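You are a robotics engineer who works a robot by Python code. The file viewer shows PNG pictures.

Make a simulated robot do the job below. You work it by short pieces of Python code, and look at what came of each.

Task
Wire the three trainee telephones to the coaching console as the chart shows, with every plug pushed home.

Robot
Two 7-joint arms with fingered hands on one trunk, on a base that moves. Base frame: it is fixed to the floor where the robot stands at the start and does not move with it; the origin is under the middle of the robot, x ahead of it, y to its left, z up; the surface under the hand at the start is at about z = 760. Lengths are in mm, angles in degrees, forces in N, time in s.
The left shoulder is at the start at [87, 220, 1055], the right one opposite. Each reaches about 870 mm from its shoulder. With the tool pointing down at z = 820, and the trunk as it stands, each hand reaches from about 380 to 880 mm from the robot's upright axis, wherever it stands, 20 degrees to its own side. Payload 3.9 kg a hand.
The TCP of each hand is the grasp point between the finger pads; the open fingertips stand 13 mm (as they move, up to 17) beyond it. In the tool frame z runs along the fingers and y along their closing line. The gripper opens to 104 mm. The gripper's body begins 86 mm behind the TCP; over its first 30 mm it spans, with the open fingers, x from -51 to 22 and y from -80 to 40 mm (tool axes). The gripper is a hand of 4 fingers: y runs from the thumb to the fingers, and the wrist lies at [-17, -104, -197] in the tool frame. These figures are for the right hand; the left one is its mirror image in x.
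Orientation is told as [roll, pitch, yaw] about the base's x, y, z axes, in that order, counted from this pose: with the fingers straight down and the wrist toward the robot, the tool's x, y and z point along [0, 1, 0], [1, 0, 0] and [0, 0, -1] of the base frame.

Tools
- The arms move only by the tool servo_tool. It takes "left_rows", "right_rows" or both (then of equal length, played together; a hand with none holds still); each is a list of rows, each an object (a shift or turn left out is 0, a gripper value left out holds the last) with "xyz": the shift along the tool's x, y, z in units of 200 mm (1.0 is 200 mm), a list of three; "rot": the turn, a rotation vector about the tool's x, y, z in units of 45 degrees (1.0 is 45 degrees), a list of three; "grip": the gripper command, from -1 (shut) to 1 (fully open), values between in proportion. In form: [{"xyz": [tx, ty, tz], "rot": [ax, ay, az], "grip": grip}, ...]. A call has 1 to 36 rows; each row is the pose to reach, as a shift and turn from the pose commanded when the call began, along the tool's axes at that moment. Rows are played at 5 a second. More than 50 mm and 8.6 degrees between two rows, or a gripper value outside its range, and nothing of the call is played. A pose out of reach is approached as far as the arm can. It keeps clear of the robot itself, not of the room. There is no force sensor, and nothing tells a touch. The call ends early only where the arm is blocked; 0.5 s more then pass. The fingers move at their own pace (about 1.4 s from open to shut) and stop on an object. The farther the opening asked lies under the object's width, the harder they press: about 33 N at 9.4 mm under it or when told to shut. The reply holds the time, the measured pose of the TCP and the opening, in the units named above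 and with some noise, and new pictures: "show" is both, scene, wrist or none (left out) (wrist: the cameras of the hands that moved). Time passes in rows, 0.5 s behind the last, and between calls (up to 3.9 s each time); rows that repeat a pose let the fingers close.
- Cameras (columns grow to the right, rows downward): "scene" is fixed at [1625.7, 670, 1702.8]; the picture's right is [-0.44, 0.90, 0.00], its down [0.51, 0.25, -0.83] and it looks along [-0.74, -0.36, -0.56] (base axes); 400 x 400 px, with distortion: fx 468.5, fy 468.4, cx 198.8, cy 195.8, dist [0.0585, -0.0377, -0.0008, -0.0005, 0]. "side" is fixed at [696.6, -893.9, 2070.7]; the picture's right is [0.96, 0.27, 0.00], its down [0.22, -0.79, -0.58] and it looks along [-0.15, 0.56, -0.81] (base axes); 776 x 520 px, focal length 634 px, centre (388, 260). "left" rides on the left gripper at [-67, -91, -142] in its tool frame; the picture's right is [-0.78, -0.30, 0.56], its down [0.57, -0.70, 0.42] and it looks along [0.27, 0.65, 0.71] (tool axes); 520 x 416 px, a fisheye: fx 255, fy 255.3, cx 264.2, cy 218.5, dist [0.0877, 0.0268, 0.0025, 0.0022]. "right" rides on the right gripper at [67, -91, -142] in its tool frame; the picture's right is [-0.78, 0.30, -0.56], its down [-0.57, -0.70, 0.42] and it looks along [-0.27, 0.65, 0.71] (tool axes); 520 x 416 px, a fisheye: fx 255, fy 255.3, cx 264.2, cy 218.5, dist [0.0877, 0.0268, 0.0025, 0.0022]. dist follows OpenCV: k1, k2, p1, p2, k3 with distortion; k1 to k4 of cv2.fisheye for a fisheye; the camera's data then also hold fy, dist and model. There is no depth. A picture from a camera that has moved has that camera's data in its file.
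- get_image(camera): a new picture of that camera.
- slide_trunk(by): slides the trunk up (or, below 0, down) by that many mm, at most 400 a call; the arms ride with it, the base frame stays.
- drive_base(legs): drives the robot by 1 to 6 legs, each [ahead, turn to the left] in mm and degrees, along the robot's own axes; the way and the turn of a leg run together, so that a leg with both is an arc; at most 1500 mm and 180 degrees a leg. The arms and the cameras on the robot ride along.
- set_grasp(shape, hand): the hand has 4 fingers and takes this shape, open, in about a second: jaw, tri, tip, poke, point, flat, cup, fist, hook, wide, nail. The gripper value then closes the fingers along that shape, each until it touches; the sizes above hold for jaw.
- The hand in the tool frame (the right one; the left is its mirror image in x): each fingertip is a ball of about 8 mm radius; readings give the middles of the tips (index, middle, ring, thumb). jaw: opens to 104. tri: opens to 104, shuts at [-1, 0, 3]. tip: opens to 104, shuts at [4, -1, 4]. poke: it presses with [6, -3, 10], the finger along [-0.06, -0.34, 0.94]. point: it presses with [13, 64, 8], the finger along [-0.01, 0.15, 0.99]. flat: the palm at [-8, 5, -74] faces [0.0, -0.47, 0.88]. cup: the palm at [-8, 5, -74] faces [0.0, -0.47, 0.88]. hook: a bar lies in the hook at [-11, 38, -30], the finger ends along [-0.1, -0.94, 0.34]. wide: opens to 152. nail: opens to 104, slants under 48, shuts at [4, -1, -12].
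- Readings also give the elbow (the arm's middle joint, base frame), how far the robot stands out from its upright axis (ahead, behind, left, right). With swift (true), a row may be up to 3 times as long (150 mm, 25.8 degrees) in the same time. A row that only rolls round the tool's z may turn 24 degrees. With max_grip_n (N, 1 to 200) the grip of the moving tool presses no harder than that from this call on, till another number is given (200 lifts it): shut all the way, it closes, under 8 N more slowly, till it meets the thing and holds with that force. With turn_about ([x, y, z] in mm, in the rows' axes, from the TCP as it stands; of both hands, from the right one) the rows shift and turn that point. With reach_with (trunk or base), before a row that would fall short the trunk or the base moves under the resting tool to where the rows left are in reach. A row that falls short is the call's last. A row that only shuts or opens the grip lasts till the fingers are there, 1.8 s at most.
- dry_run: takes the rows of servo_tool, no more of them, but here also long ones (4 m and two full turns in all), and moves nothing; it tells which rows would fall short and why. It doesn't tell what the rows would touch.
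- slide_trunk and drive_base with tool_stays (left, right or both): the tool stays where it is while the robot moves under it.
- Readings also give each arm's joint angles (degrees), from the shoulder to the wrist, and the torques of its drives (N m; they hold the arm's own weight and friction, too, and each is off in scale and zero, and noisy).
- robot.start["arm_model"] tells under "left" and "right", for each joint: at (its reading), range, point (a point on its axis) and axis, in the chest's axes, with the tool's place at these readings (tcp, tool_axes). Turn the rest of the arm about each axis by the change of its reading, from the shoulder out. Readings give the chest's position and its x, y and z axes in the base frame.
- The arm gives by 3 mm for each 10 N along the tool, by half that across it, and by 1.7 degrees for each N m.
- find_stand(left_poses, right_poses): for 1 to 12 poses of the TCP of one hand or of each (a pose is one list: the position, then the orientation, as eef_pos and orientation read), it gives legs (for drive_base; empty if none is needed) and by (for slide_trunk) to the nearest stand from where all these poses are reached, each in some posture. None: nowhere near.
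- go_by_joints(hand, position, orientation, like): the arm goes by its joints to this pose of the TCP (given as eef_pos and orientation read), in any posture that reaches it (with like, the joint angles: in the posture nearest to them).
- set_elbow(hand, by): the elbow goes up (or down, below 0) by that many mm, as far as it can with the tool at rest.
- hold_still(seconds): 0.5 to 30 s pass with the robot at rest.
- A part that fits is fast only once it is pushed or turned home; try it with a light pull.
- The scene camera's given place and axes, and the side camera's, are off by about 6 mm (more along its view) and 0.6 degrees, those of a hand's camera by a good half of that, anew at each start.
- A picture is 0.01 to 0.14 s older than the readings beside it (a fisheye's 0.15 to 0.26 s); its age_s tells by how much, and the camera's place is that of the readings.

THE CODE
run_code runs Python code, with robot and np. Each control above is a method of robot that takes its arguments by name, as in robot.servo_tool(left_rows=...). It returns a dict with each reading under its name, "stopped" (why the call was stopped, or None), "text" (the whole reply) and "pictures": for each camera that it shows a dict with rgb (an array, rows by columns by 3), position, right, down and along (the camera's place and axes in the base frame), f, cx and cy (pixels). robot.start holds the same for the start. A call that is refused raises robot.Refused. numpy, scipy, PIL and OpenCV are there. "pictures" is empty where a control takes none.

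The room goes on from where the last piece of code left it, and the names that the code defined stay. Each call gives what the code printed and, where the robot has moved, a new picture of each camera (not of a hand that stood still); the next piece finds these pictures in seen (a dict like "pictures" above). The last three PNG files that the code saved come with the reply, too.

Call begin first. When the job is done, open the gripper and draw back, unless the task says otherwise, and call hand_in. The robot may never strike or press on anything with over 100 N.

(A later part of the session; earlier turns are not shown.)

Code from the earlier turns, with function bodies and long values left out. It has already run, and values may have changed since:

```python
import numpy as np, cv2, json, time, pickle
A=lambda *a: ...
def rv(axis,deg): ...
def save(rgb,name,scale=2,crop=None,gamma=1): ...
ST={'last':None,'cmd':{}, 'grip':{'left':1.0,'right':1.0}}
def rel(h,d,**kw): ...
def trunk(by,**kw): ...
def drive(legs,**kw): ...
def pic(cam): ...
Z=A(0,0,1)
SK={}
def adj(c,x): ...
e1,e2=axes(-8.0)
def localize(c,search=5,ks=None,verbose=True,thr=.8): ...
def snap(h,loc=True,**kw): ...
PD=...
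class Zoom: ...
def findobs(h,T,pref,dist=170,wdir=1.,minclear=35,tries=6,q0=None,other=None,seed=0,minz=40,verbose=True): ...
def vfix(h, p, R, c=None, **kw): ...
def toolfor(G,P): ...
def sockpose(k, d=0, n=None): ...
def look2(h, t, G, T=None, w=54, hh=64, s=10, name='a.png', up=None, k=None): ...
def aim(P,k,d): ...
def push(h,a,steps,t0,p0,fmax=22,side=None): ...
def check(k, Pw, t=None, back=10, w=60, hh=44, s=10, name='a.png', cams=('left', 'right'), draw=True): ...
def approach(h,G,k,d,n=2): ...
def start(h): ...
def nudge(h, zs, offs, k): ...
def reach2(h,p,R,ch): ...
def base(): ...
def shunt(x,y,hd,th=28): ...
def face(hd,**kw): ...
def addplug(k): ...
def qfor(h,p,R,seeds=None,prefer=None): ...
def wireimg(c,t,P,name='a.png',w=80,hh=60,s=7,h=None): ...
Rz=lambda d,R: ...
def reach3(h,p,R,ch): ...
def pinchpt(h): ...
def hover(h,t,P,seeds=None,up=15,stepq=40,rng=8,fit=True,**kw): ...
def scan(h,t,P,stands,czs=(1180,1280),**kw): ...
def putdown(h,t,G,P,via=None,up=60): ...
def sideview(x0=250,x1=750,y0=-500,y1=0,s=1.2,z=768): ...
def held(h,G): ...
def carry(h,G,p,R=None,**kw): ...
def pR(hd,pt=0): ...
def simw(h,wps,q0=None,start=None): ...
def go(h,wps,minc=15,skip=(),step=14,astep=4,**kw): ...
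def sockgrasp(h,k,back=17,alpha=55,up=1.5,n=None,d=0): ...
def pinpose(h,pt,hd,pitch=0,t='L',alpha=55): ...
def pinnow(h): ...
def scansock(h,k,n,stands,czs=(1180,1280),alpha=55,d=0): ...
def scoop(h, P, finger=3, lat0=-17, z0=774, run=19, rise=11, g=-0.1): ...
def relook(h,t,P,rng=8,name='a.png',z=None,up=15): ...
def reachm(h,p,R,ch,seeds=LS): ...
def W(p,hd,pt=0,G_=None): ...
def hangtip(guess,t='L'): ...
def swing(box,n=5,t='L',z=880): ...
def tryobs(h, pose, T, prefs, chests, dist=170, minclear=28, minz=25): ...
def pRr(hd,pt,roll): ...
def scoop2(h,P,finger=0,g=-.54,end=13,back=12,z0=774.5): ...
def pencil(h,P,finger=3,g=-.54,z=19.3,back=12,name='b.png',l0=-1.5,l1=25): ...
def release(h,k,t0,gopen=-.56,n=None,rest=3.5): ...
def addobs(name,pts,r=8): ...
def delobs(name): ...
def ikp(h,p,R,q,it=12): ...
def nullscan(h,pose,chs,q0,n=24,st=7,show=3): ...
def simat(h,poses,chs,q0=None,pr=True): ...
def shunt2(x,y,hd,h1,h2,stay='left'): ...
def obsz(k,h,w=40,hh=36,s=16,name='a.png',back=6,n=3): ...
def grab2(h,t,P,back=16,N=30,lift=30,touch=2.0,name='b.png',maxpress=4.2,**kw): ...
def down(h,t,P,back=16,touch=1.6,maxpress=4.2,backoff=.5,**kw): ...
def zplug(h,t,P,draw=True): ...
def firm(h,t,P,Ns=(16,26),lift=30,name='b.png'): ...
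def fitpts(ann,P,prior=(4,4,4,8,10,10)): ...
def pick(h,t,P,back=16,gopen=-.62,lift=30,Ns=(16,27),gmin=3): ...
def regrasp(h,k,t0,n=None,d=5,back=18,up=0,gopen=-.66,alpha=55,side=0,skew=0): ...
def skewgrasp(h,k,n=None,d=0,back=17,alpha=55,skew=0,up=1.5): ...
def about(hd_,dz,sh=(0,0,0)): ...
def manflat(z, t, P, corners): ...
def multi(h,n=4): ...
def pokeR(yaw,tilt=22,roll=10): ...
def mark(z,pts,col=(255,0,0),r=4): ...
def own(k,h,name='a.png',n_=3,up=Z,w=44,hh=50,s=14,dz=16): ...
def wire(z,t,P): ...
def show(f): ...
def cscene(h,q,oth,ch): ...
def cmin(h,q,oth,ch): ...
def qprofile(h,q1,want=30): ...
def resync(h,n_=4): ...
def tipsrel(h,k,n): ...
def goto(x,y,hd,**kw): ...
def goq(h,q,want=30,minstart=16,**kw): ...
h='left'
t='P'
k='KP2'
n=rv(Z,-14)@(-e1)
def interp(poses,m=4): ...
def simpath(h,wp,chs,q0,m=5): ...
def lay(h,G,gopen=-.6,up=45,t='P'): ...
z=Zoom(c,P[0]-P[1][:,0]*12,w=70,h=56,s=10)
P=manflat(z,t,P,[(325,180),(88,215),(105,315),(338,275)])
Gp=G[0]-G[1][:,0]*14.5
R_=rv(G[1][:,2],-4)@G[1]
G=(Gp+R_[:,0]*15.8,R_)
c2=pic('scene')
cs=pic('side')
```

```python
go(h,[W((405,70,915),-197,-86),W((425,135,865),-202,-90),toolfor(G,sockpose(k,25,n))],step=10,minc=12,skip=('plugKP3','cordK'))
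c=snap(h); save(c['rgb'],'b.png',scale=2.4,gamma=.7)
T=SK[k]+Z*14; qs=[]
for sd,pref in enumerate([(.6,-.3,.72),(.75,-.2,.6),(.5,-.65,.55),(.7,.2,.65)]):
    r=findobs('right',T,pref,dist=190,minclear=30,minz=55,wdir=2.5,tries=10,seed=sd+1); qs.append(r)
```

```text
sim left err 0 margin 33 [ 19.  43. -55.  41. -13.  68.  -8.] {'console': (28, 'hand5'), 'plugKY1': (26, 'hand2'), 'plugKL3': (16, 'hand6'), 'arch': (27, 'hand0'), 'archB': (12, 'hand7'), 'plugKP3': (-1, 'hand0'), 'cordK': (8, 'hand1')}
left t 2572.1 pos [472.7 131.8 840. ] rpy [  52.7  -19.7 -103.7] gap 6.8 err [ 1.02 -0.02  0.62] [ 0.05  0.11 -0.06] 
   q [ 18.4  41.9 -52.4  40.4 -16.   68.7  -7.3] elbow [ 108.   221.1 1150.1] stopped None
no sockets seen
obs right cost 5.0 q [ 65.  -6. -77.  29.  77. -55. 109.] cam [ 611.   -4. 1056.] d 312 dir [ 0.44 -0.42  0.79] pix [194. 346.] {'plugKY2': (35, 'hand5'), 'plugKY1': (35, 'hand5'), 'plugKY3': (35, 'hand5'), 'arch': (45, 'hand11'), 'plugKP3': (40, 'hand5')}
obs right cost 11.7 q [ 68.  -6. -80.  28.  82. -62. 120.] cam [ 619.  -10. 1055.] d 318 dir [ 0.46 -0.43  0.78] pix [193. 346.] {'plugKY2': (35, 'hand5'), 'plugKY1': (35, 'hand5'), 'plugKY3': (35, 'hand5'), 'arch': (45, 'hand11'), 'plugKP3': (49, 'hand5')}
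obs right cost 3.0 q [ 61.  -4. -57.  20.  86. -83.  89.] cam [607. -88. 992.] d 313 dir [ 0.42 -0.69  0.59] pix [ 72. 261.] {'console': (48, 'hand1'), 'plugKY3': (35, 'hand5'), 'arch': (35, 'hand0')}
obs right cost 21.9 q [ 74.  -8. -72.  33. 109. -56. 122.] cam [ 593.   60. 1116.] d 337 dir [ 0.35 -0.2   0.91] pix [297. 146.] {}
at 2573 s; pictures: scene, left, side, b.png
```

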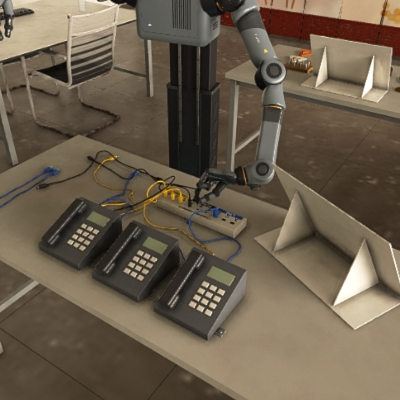

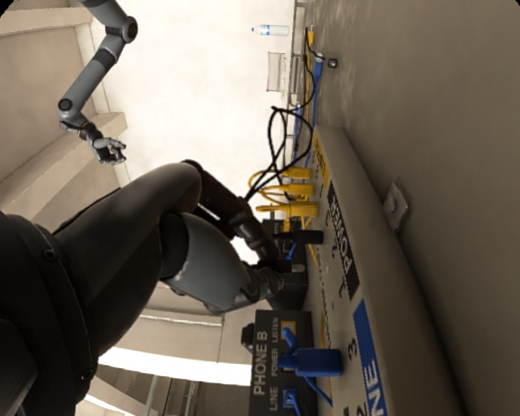

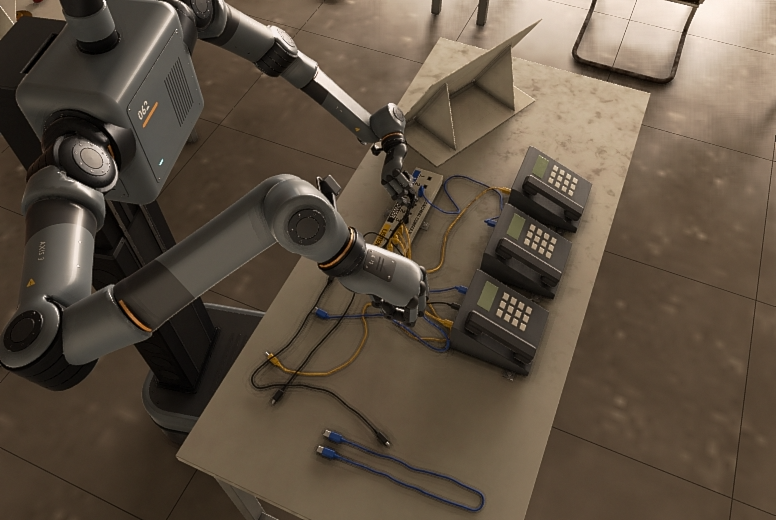

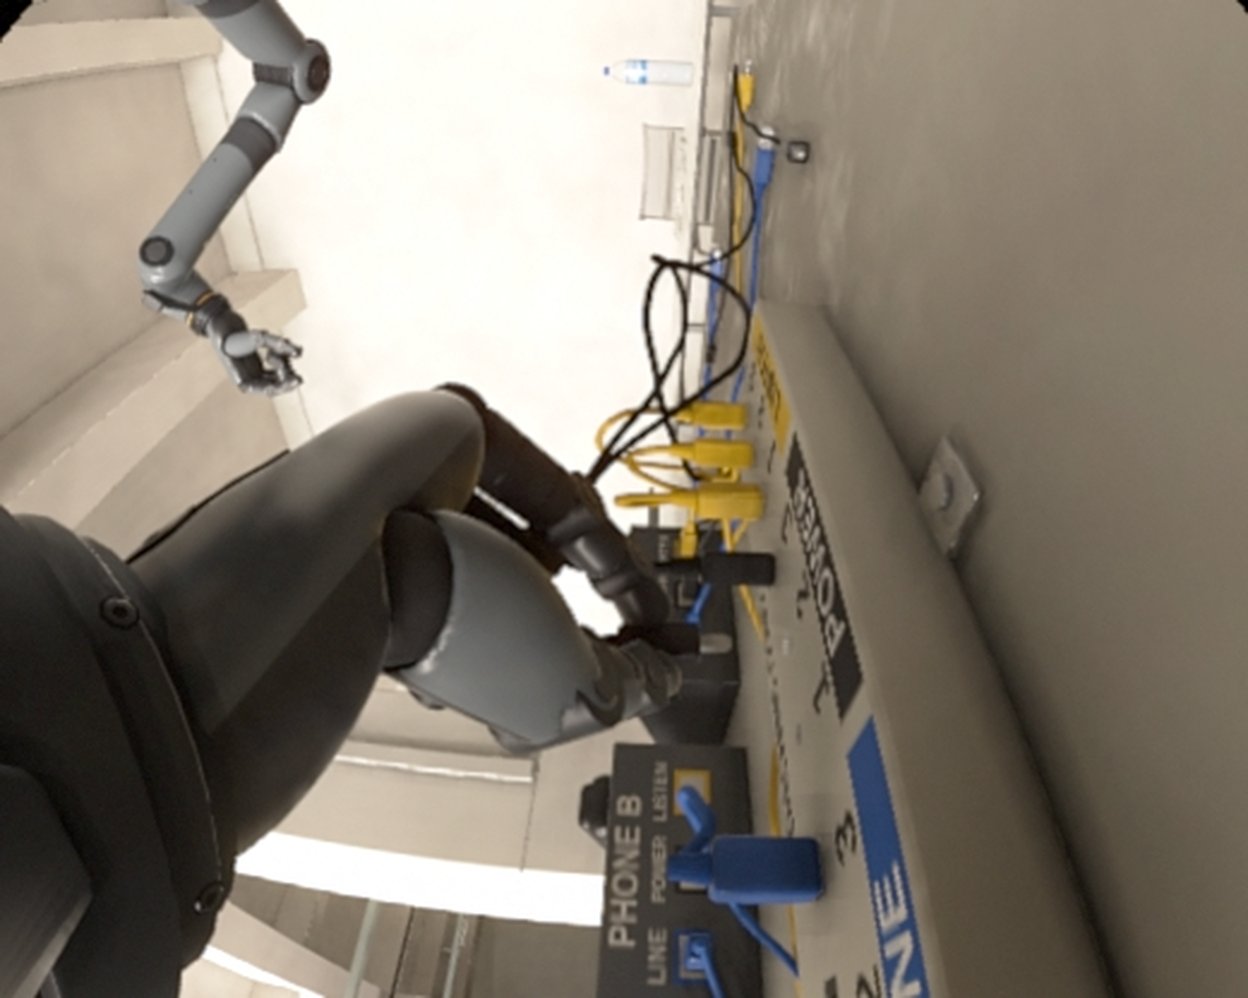

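```python
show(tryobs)
pose=toolfor(G,sockpose(k,5,n))
try:
    tryobs(h,pose,T,[(.6,-.35,.7)],[(-35,-185,5,1230),(-35,-185,25,1230),(55,-143,25,1230),(40,-120,40,1230)],dist=190,minclear=30,minz=55)
except Exception as e: print('E',e)
```

```text
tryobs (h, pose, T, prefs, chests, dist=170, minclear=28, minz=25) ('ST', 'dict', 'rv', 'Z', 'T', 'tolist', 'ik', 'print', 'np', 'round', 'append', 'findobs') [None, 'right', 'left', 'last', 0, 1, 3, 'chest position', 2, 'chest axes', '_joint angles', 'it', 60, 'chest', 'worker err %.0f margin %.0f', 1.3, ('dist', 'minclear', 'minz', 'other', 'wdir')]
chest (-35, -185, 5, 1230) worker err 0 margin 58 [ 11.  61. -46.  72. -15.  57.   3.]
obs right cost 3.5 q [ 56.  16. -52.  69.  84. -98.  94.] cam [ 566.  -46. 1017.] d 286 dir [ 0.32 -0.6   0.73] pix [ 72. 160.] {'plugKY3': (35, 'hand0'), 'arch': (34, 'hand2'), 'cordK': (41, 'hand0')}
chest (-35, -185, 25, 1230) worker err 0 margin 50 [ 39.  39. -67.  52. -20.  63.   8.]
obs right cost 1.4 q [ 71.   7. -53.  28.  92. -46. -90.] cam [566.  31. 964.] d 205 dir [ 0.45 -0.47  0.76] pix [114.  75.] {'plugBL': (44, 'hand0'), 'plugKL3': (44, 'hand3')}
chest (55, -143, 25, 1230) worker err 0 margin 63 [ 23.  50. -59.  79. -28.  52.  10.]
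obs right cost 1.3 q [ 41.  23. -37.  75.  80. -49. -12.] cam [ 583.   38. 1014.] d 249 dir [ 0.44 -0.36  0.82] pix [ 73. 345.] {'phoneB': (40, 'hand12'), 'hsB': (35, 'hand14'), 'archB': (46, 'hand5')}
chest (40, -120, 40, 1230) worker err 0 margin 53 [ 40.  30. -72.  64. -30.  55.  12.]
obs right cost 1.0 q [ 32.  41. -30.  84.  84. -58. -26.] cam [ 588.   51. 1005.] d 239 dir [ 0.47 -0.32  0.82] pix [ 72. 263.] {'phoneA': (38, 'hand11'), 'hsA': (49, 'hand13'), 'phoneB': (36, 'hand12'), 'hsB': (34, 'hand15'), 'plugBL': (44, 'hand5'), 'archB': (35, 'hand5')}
at 2573 s; pictures: none, as the robot has not moved
```

```python
rel(h,Z*15+n*8,step=6,quiet=True)
trunk(-130,tool_stays='left')
face(25,tool_stays='left'); drive([[50,0]],tool_stays='left')
print(ST['last']['chest position'],ST['last']['left_joint angles'],ST['last']['left_eef_pos'])
addobs('cordK3',[SK[k]+Z*90,SK[k]+Z*130-e2*40,SK[k]+Z*80-e1*40-e2*140,SK[k]-Z*25-e1*60-e2*260],r=8)
qs=[findobs('right',T,pref,dist=180,minclear=30,minz=55,wdir=2.5,tries=10,seed=sd+1) for sd,pref in enumerate([(.6,-.35,.7),(.7,-.3,.62),(.6,-.35,.7)])]
```

```text
trunk [-35.0, -184.8, 1233.3] None
base [-32.8, -184.0, 25.0] None
base [7.7, -163.5, 25.1] None
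[9.7, -162.5, 1232.3] [29.1, 48.7, -57.6, 74.2, -29.4, 55.9, 15.0] [466.7, 130.3, 855.2]
obs right cost 1.5 q [ 44.  35. -50.  86.  65. -82. 121.] cam [ 638.   35. 1009.] d 275 dir [ 0.6  -0.34  0.73] pix [182. 345.] {'phoneB': (35, 'hand14'), 'hsB': (49, 'hand14'), 'phoneC': (35, 'hand14'), 'plugKY2': (35, 'hand5'), 'plugKY1': (35, 'hand5'), 'plugCL': (35, 'hand9'), 'plugKY3': (39, 'hand6'), 'arch': (49, 'hand12'), 'plugKP3': (35, 'hand5')}
obs right cost 5.3 q [ 36.  24. -35.  88.  41. -99.  98.] cam [ 613.   40. 1030.] d 276 dir [ 0.5  -0.32  0.8 ] pix [106. 345.] {'phoneB': (34, 'hand3'), 'hsB': (41, 'hand14'), 'phoneC': (34, 'hand4'), 'plugKY2': (46, 'hand5'), 'plugKY1': (46, 'hand5'), 'plugCL': (40, 'hand1'), 'plugKY3': (46, 'hand5')}
obs right cost 3.7 q [ 35.  24. -40.  90.  32. -98.  94.] cam [ 581.   53. 1019.] d 248 dir [ 0.43 -0.3   0.85] pix [ 69. 349.] {'phoneB': (34, 'hand4'), 'hsB': (40, 'hand4'), 'phoneC': (34, 'hand4'), 'plugKY2': (42, 'hand6'), 'plugKY1': (42, 'hand6'), 'plugCL': (38, 'hand1'), 'plugKY3': (42, 'hand6'), 'arch': (46, 'hand5')}
at 2582 s; pictures: scene, right, left, side
```

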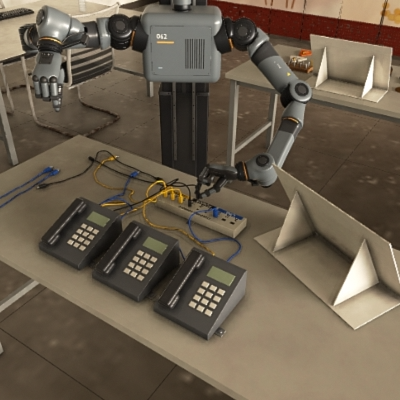

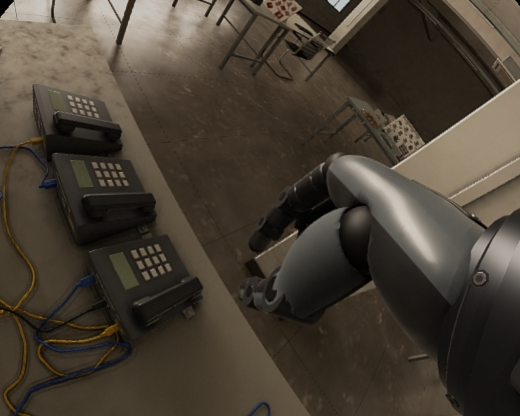

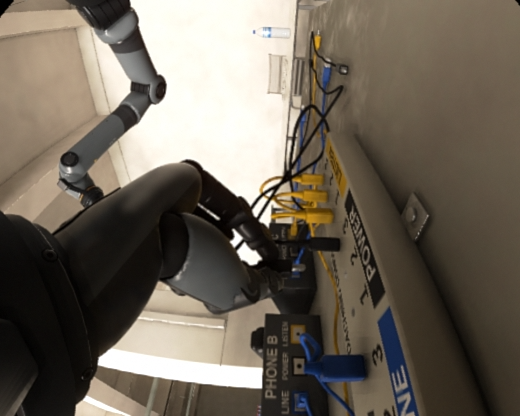

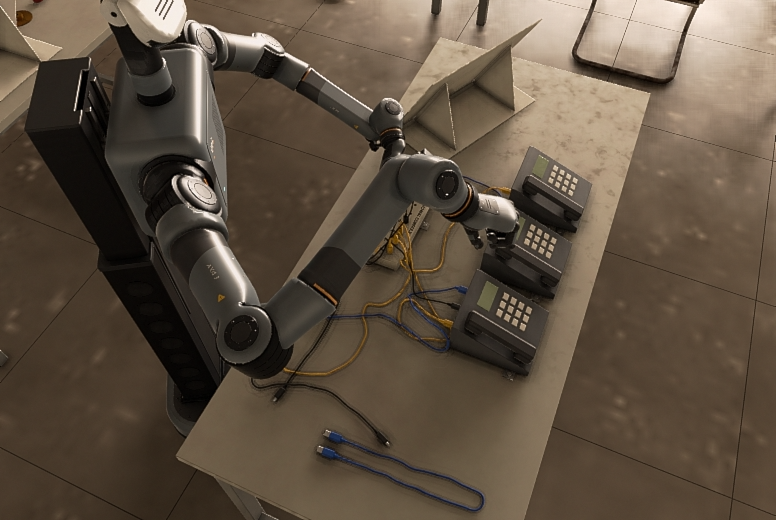

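```python
q=findobs('right',T,(.6,-.35,.7),dist=180,minclear=28,minz=55,wdir=2.5,tries=2,q0=A([65,10,-50,45,92,-46,-80.]))
q2=findobs('right',T,(.65,-.3,.65),dist=170,minclear=26,minz=55,wdir=2.,tries=24,seed=11)
```

```text
obs right cost 0.9 q [ 63.   8. -50.  37.  94. -49. -82.] cam [569.  54. 939.] d 177 dir [ 0.53 -0.41  0.74] pix [ 72. 115.] {'hsB': (38, 'hand16'), 'plugBL': (30, 'hand5'), 'plugKL3': (31, 'hand3'), 'archB': (40, 'hand6')}
obs right cost 1.4 q [ 29.  -5. -14.  78.  48. -55. 154.] cam [642.  48. 977.] d 251 dir [ 0.67 -0.32  0.67] pix [449. 105.] {'plugKY1': (38, 'hand14'), 'plugKL3': (38, 'hand14'), 'archB': (31, 'hand13'), 'plugKP3': (38, 'hand14'), 'cordK3': (31, 'hand14')}
at 2582 s; pictures: none, as the robot has not moved
```

```python
r=goq('right',q,want=28)
vfix(h,*toolfor(G,sockpose(k,22,n)),step=5)
out=look2(h,t,G,T=SK[k]+Z*20,w=50,hh=60,s=13,up=Z)
```

```text
goq guard start 269 goal 30 worst 28 z 1179/837 min 837
goq vias 1 clear 27
right t 2588.7 pos [609.4 196.4 836.1] rpy [-17.1  -9.  117.9] gap 20.6 err [-0.21  1.34 -0.06] [ 0.24 -0.07 -0.12] 
   q [ 62.3   7.8 -46.8  36.9  91.5 -49.4 -82. ] elbow [ 401.9 -187.7 1116.3] stopped None
right clear {}
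vfix d [  2.     1.75 -19.11] [ 0.08 -0.05  0.45]
no sockets seen
loc right ['KL1', 'KL2', 'KP1', 'KP2'] shift [ 0.78 -0.49  0.67] [-0.11  0.03  0.03] rms 0.03
pred right {'tip': [313.0, 450.0], 'base': [313.0, 361.0], 'rear': [312.0, 104.0], 'boot': [312.0, -17.0]}
pred left {'tip': [339.0, 498.0], 'base': [338.0, 368.0], 'rear': [337.0, 38.0], 'boot': [337.0, -97.0]}
at 2591 s; pictures: scene, right, left, side, a.png
```

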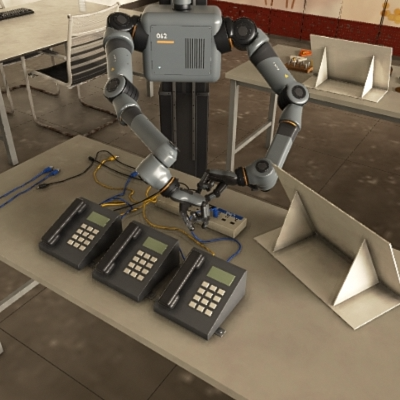

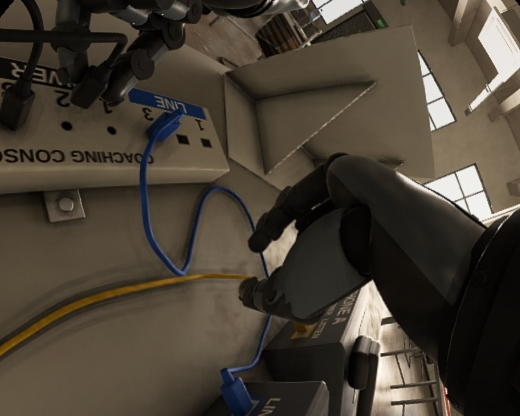

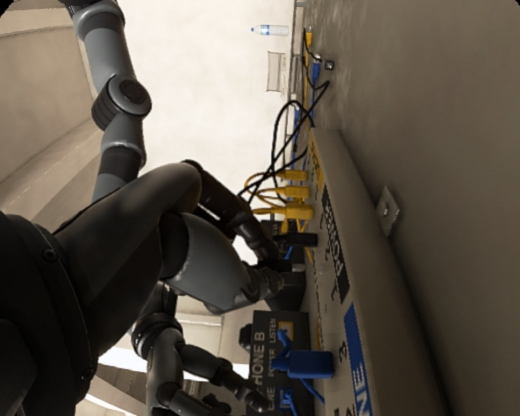

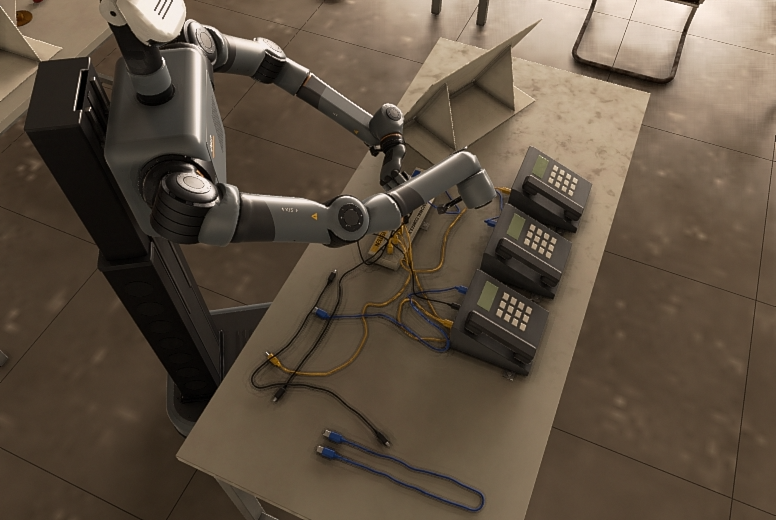

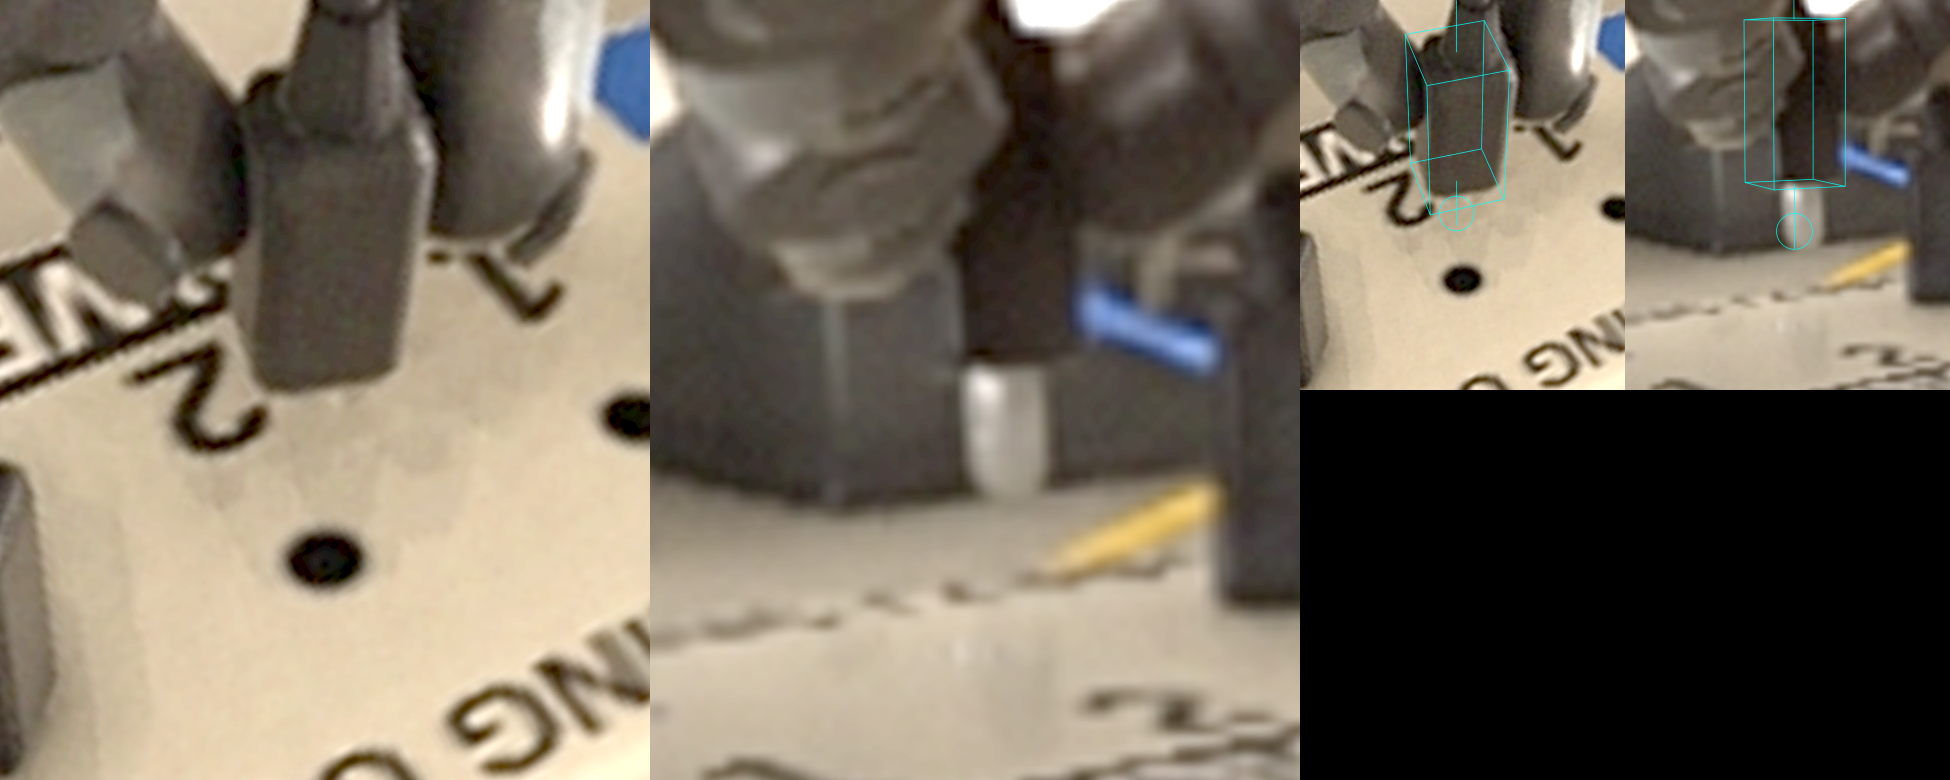

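```python
zo,zw,P,tp=out
cl=multi('left',4)
z=Zoom(cl,SK[k]+Z*6+e2*18,w=135,h=44,s=14,up=Z)
pts=[SK[kk] for kk in ('KP1','KP2','KP3','KL3','KY1')]+[SK[kk]+Z*25.5 for kk in ('KP3','KL3','KY1')]+[SK['BY'],SK['BP']]
save(np.vstack([z.im,mark(z,pts,r=7)]),'a.png',1)
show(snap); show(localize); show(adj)
```

```text
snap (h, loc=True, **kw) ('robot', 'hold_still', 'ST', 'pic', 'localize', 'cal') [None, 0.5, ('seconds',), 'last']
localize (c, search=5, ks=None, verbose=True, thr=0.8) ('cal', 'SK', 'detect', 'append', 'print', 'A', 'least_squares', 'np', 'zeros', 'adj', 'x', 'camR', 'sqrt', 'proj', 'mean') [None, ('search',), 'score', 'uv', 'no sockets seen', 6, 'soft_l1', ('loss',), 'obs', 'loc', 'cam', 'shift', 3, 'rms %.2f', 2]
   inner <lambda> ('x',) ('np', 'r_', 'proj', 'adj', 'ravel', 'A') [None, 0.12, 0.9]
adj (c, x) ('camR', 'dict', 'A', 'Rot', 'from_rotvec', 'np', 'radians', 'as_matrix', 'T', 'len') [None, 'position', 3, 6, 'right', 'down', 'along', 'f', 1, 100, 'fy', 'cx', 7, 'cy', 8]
at 2592 s; pictures: scene, side, a.png
```

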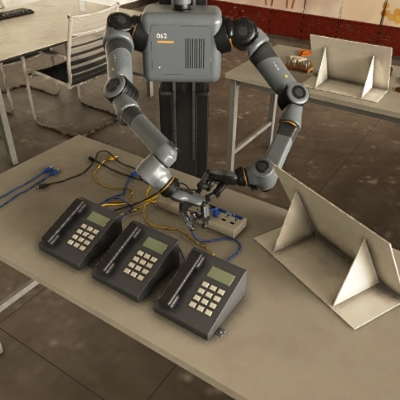

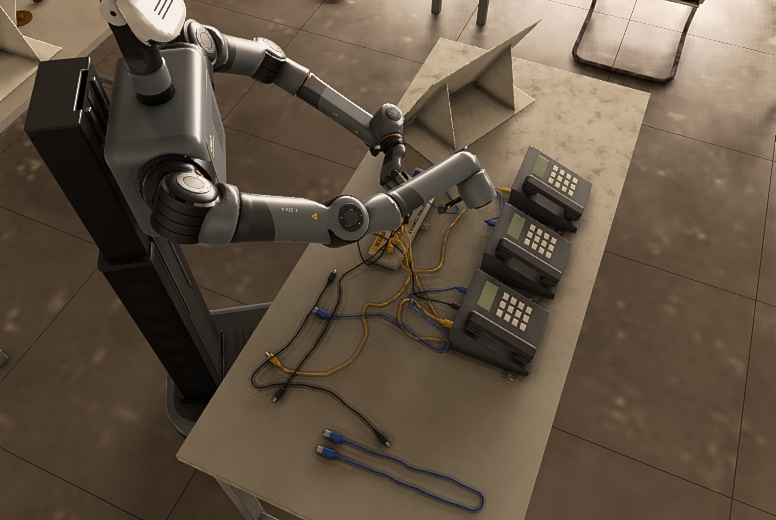

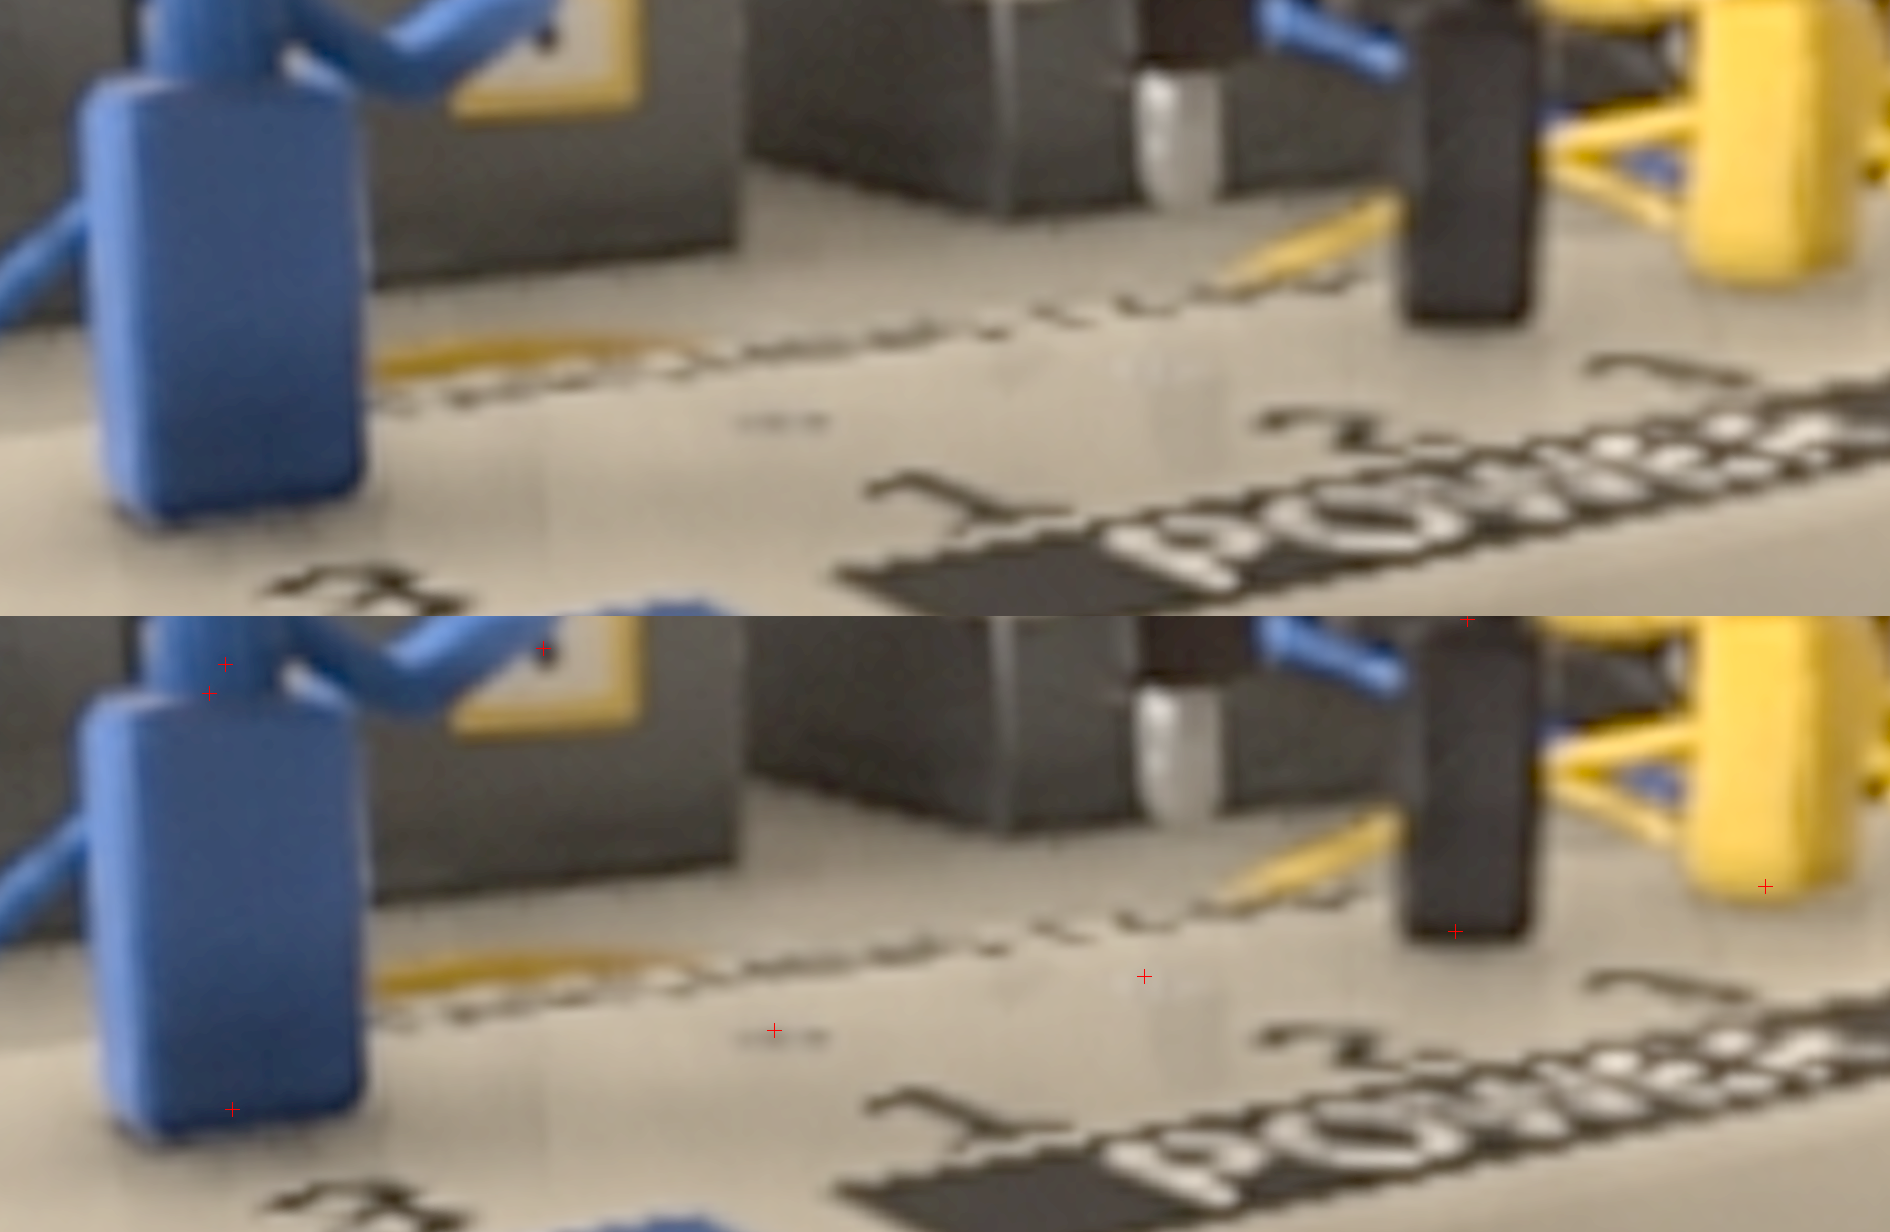

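```python
import inspect,time
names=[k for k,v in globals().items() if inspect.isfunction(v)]
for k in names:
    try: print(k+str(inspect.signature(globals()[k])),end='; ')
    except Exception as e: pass
```

```text
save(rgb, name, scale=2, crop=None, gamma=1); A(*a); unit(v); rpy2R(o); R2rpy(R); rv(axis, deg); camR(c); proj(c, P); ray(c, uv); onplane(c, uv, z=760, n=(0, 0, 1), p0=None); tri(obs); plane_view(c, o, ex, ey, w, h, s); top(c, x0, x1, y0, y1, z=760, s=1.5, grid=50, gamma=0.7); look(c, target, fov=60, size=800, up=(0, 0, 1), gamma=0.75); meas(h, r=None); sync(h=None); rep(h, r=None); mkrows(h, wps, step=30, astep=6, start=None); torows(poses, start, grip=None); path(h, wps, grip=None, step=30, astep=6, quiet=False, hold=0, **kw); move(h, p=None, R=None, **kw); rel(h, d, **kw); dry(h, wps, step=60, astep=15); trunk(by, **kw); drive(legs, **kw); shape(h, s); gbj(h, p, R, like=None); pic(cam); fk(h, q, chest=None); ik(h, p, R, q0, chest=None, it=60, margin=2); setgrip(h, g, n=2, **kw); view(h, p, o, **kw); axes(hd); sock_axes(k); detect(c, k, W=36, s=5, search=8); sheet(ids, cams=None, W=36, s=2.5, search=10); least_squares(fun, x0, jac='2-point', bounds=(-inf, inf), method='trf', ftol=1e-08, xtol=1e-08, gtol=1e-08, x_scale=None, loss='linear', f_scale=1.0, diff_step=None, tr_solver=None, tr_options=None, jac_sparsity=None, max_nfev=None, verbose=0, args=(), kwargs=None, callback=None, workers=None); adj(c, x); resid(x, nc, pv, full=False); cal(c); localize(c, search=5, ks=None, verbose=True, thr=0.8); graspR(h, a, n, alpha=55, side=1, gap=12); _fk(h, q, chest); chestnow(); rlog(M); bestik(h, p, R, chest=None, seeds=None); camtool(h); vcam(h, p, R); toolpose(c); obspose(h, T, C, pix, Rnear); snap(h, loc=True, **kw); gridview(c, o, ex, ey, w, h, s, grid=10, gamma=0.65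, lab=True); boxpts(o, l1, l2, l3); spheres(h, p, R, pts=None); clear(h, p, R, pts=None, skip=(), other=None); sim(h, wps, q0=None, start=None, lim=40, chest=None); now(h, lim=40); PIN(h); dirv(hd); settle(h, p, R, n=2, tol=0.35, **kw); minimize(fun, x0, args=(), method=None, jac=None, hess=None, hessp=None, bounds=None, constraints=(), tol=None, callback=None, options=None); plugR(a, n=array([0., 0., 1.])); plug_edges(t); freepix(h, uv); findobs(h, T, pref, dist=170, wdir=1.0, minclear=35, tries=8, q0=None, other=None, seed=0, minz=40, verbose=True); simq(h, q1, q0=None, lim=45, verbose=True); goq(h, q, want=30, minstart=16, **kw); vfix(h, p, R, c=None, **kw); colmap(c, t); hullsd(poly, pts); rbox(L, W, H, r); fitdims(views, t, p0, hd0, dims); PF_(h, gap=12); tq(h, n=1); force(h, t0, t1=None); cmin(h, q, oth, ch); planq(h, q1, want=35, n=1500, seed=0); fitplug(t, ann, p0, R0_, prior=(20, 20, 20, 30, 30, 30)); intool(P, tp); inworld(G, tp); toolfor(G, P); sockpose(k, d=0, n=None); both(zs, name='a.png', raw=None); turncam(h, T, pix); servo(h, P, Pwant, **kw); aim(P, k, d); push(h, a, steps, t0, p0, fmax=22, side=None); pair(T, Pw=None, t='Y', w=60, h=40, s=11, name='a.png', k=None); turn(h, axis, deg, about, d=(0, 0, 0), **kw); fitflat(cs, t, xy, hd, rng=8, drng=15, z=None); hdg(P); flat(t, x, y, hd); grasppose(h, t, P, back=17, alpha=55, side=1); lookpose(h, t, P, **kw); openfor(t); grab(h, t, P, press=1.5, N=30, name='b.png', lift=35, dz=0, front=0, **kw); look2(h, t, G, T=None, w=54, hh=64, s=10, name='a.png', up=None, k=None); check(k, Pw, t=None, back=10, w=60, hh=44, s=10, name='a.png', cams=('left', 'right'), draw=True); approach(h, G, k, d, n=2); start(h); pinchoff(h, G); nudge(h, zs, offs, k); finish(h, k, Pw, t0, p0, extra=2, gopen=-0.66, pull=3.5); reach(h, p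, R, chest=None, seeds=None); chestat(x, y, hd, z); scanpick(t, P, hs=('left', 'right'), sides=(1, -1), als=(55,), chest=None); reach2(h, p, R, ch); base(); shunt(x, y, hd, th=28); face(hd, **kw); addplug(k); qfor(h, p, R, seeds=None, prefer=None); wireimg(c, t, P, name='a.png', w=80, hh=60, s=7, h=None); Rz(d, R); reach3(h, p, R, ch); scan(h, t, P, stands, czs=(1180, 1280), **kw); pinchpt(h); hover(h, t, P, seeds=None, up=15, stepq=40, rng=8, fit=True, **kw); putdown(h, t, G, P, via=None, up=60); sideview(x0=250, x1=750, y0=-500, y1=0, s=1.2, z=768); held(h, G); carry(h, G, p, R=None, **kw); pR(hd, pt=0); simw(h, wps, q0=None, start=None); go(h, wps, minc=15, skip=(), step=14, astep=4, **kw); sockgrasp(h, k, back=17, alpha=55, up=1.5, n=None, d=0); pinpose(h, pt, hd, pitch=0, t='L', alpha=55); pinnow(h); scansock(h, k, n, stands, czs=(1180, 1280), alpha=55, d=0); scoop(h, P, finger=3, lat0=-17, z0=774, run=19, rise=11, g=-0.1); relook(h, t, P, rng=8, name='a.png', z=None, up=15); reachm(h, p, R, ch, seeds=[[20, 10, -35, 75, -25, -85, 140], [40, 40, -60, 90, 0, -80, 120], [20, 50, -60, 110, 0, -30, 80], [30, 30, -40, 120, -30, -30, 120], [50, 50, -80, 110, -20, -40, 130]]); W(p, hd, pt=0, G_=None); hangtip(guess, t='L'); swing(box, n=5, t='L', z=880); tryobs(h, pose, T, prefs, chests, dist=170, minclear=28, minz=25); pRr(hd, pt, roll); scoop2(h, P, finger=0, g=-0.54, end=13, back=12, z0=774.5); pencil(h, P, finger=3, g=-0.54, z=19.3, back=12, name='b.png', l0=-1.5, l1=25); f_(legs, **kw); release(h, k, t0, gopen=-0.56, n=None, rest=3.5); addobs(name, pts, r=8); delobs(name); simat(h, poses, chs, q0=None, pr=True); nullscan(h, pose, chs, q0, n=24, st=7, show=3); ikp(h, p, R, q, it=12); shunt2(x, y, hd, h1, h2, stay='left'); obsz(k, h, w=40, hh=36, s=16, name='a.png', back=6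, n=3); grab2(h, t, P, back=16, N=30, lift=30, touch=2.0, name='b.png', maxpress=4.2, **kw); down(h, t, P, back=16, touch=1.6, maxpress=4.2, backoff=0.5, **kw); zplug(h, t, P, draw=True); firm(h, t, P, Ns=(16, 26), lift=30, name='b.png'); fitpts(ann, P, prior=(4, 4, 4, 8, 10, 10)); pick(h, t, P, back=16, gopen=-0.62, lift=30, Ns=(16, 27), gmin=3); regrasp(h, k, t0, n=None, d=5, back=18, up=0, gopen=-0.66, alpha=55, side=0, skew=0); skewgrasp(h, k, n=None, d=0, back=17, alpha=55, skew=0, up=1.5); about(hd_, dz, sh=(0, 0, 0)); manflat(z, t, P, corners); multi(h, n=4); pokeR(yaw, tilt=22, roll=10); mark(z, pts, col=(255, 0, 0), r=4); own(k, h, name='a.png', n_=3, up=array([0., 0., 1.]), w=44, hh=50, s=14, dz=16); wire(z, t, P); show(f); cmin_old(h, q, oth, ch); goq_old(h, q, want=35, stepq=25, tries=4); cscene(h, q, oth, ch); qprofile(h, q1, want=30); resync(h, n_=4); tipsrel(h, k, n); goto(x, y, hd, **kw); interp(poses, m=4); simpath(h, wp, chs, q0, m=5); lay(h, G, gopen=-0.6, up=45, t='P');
at 2592 s; pictures: none, as the robot has not moved
```

```python
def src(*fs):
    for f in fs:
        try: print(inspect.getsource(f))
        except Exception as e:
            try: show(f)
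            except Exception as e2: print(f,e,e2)
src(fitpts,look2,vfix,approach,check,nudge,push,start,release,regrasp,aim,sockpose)
```

```text
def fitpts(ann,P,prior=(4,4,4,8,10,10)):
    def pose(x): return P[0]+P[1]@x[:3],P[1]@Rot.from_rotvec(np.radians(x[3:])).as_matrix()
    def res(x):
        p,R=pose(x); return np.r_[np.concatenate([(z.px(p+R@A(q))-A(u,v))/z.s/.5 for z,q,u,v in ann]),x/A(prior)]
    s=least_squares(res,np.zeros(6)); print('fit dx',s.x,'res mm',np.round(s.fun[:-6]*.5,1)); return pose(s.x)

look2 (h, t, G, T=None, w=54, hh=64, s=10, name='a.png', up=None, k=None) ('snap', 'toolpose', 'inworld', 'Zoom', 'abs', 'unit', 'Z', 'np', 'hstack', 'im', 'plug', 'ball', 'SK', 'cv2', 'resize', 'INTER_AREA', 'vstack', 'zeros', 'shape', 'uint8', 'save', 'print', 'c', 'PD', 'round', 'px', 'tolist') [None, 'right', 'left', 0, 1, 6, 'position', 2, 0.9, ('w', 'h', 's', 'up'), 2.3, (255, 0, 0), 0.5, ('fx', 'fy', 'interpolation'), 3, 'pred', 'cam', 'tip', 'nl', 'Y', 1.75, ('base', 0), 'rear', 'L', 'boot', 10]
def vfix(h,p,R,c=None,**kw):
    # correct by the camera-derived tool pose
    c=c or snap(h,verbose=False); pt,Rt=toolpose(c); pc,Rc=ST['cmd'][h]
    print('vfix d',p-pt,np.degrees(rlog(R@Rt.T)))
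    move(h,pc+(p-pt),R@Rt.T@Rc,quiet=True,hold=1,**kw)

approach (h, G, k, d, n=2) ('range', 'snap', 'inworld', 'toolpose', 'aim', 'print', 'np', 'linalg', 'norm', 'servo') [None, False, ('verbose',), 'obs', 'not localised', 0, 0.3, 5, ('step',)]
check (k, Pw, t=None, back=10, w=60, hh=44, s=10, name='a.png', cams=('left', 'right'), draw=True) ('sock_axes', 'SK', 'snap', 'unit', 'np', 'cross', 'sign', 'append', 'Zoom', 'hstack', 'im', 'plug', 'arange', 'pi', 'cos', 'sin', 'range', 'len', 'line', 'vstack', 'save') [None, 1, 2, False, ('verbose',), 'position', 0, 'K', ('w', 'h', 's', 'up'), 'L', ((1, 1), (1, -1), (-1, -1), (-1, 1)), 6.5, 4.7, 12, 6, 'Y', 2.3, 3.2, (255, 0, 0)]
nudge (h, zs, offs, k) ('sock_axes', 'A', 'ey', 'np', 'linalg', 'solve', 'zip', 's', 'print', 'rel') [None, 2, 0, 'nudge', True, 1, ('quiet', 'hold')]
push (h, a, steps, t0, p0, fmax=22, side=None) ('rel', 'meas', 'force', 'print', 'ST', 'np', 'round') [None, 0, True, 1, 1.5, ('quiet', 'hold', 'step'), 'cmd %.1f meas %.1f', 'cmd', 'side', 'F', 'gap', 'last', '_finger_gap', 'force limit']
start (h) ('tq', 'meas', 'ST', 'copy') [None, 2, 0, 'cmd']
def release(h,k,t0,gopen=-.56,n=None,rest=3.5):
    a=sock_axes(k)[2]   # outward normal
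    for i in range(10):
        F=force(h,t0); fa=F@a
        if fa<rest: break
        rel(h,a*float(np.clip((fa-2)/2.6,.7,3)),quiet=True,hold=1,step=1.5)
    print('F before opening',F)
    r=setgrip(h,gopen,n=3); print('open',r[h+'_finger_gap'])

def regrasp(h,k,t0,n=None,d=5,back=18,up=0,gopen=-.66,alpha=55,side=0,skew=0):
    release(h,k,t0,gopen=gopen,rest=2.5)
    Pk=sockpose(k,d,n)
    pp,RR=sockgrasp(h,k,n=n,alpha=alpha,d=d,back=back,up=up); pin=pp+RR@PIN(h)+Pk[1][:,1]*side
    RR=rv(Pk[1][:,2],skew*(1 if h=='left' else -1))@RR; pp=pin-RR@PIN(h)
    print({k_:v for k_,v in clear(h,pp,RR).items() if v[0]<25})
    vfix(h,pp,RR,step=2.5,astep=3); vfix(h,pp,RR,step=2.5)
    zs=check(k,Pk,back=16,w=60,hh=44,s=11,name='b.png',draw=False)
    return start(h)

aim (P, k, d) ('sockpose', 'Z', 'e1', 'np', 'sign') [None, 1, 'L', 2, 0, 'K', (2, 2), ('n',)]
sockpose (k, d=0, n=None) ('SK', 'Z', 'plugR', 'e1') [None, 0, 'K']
at 2592 s; pictures: none, as the robot has not moved
```

```python
print(h,t,k,n,PD)
out=look2(h,t,G,T=SK[k]+Z*20,w=50,hh=60,s=13,up=Z); zo,zw,P,tp=out
```

```text
left P lay [-0.93  0.37  0.  ] {'Y': {'L': 25.5, 'W': 11.2, 'H': 11.2, 'nl': 14, 'nw': 3.5, 'nh': 3.5, 'rnd': True}, 'P': {'L': 25, 'W': 11.6, 'H': 11.6, 'nl': 10, 'nw': 5.5, 'nh': 5.5, 'rnd': True}, 'L': {'L': 26, 'W': 15, 'H': 11.5, 'nl': 12, 'nw': 11.7, 'nh': 8, 'rnd': False}, 'N': {'L': 26, 'W': 11.5, 'H': 15, 'nl': 12, 'nw': 8, 'nh': 11.7, 'rnd': False}}
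Traceback (most recent call last):
  File "code397", line 2, in <module>
    out=look2(h,t,G,T=SK[k]+Z*20,w=50,hh=60,s=13,up=Z); zo,zw,P,tp=out
                      ~~^^^
KeyError: 'lay'
at 2592 s; pictures: none, as the robot has not moved
```

```python
k='KP2'
out=look2(h,t,G,T=SK[k]+Z*20,w=50,hh=60,s=13,up=Z); zo,zw,P,tp=out
print(P[0]-SK[k],P[1])
```

```text
no sockets seen
loc right ['KL1', 'KL2', 'KP1', 'KP2'] shift [ 0.8  -0.47  0.67] [-0.1   0.02  0.03] rms 0.04
pred right {'tip': [314.0, 449.0], 'base': [314.0, 360.0], 'rear': [314.0, 102.0], 'boot': [313.0, -18.0]}
pred left {'tip': [338.0, 497.0], 'base': [337.0, 367.0], 'rear': [337.0, 37.0], 'boot': [336.0, -98.0]}
[-1.57  0.2  21.86] [[-0.   -0.38 -0.93]
 [-0.   -0.93  0.38]
 [-1.    0.    0.  ]]
at 2593 s; pictures: scene, side, a.png
```

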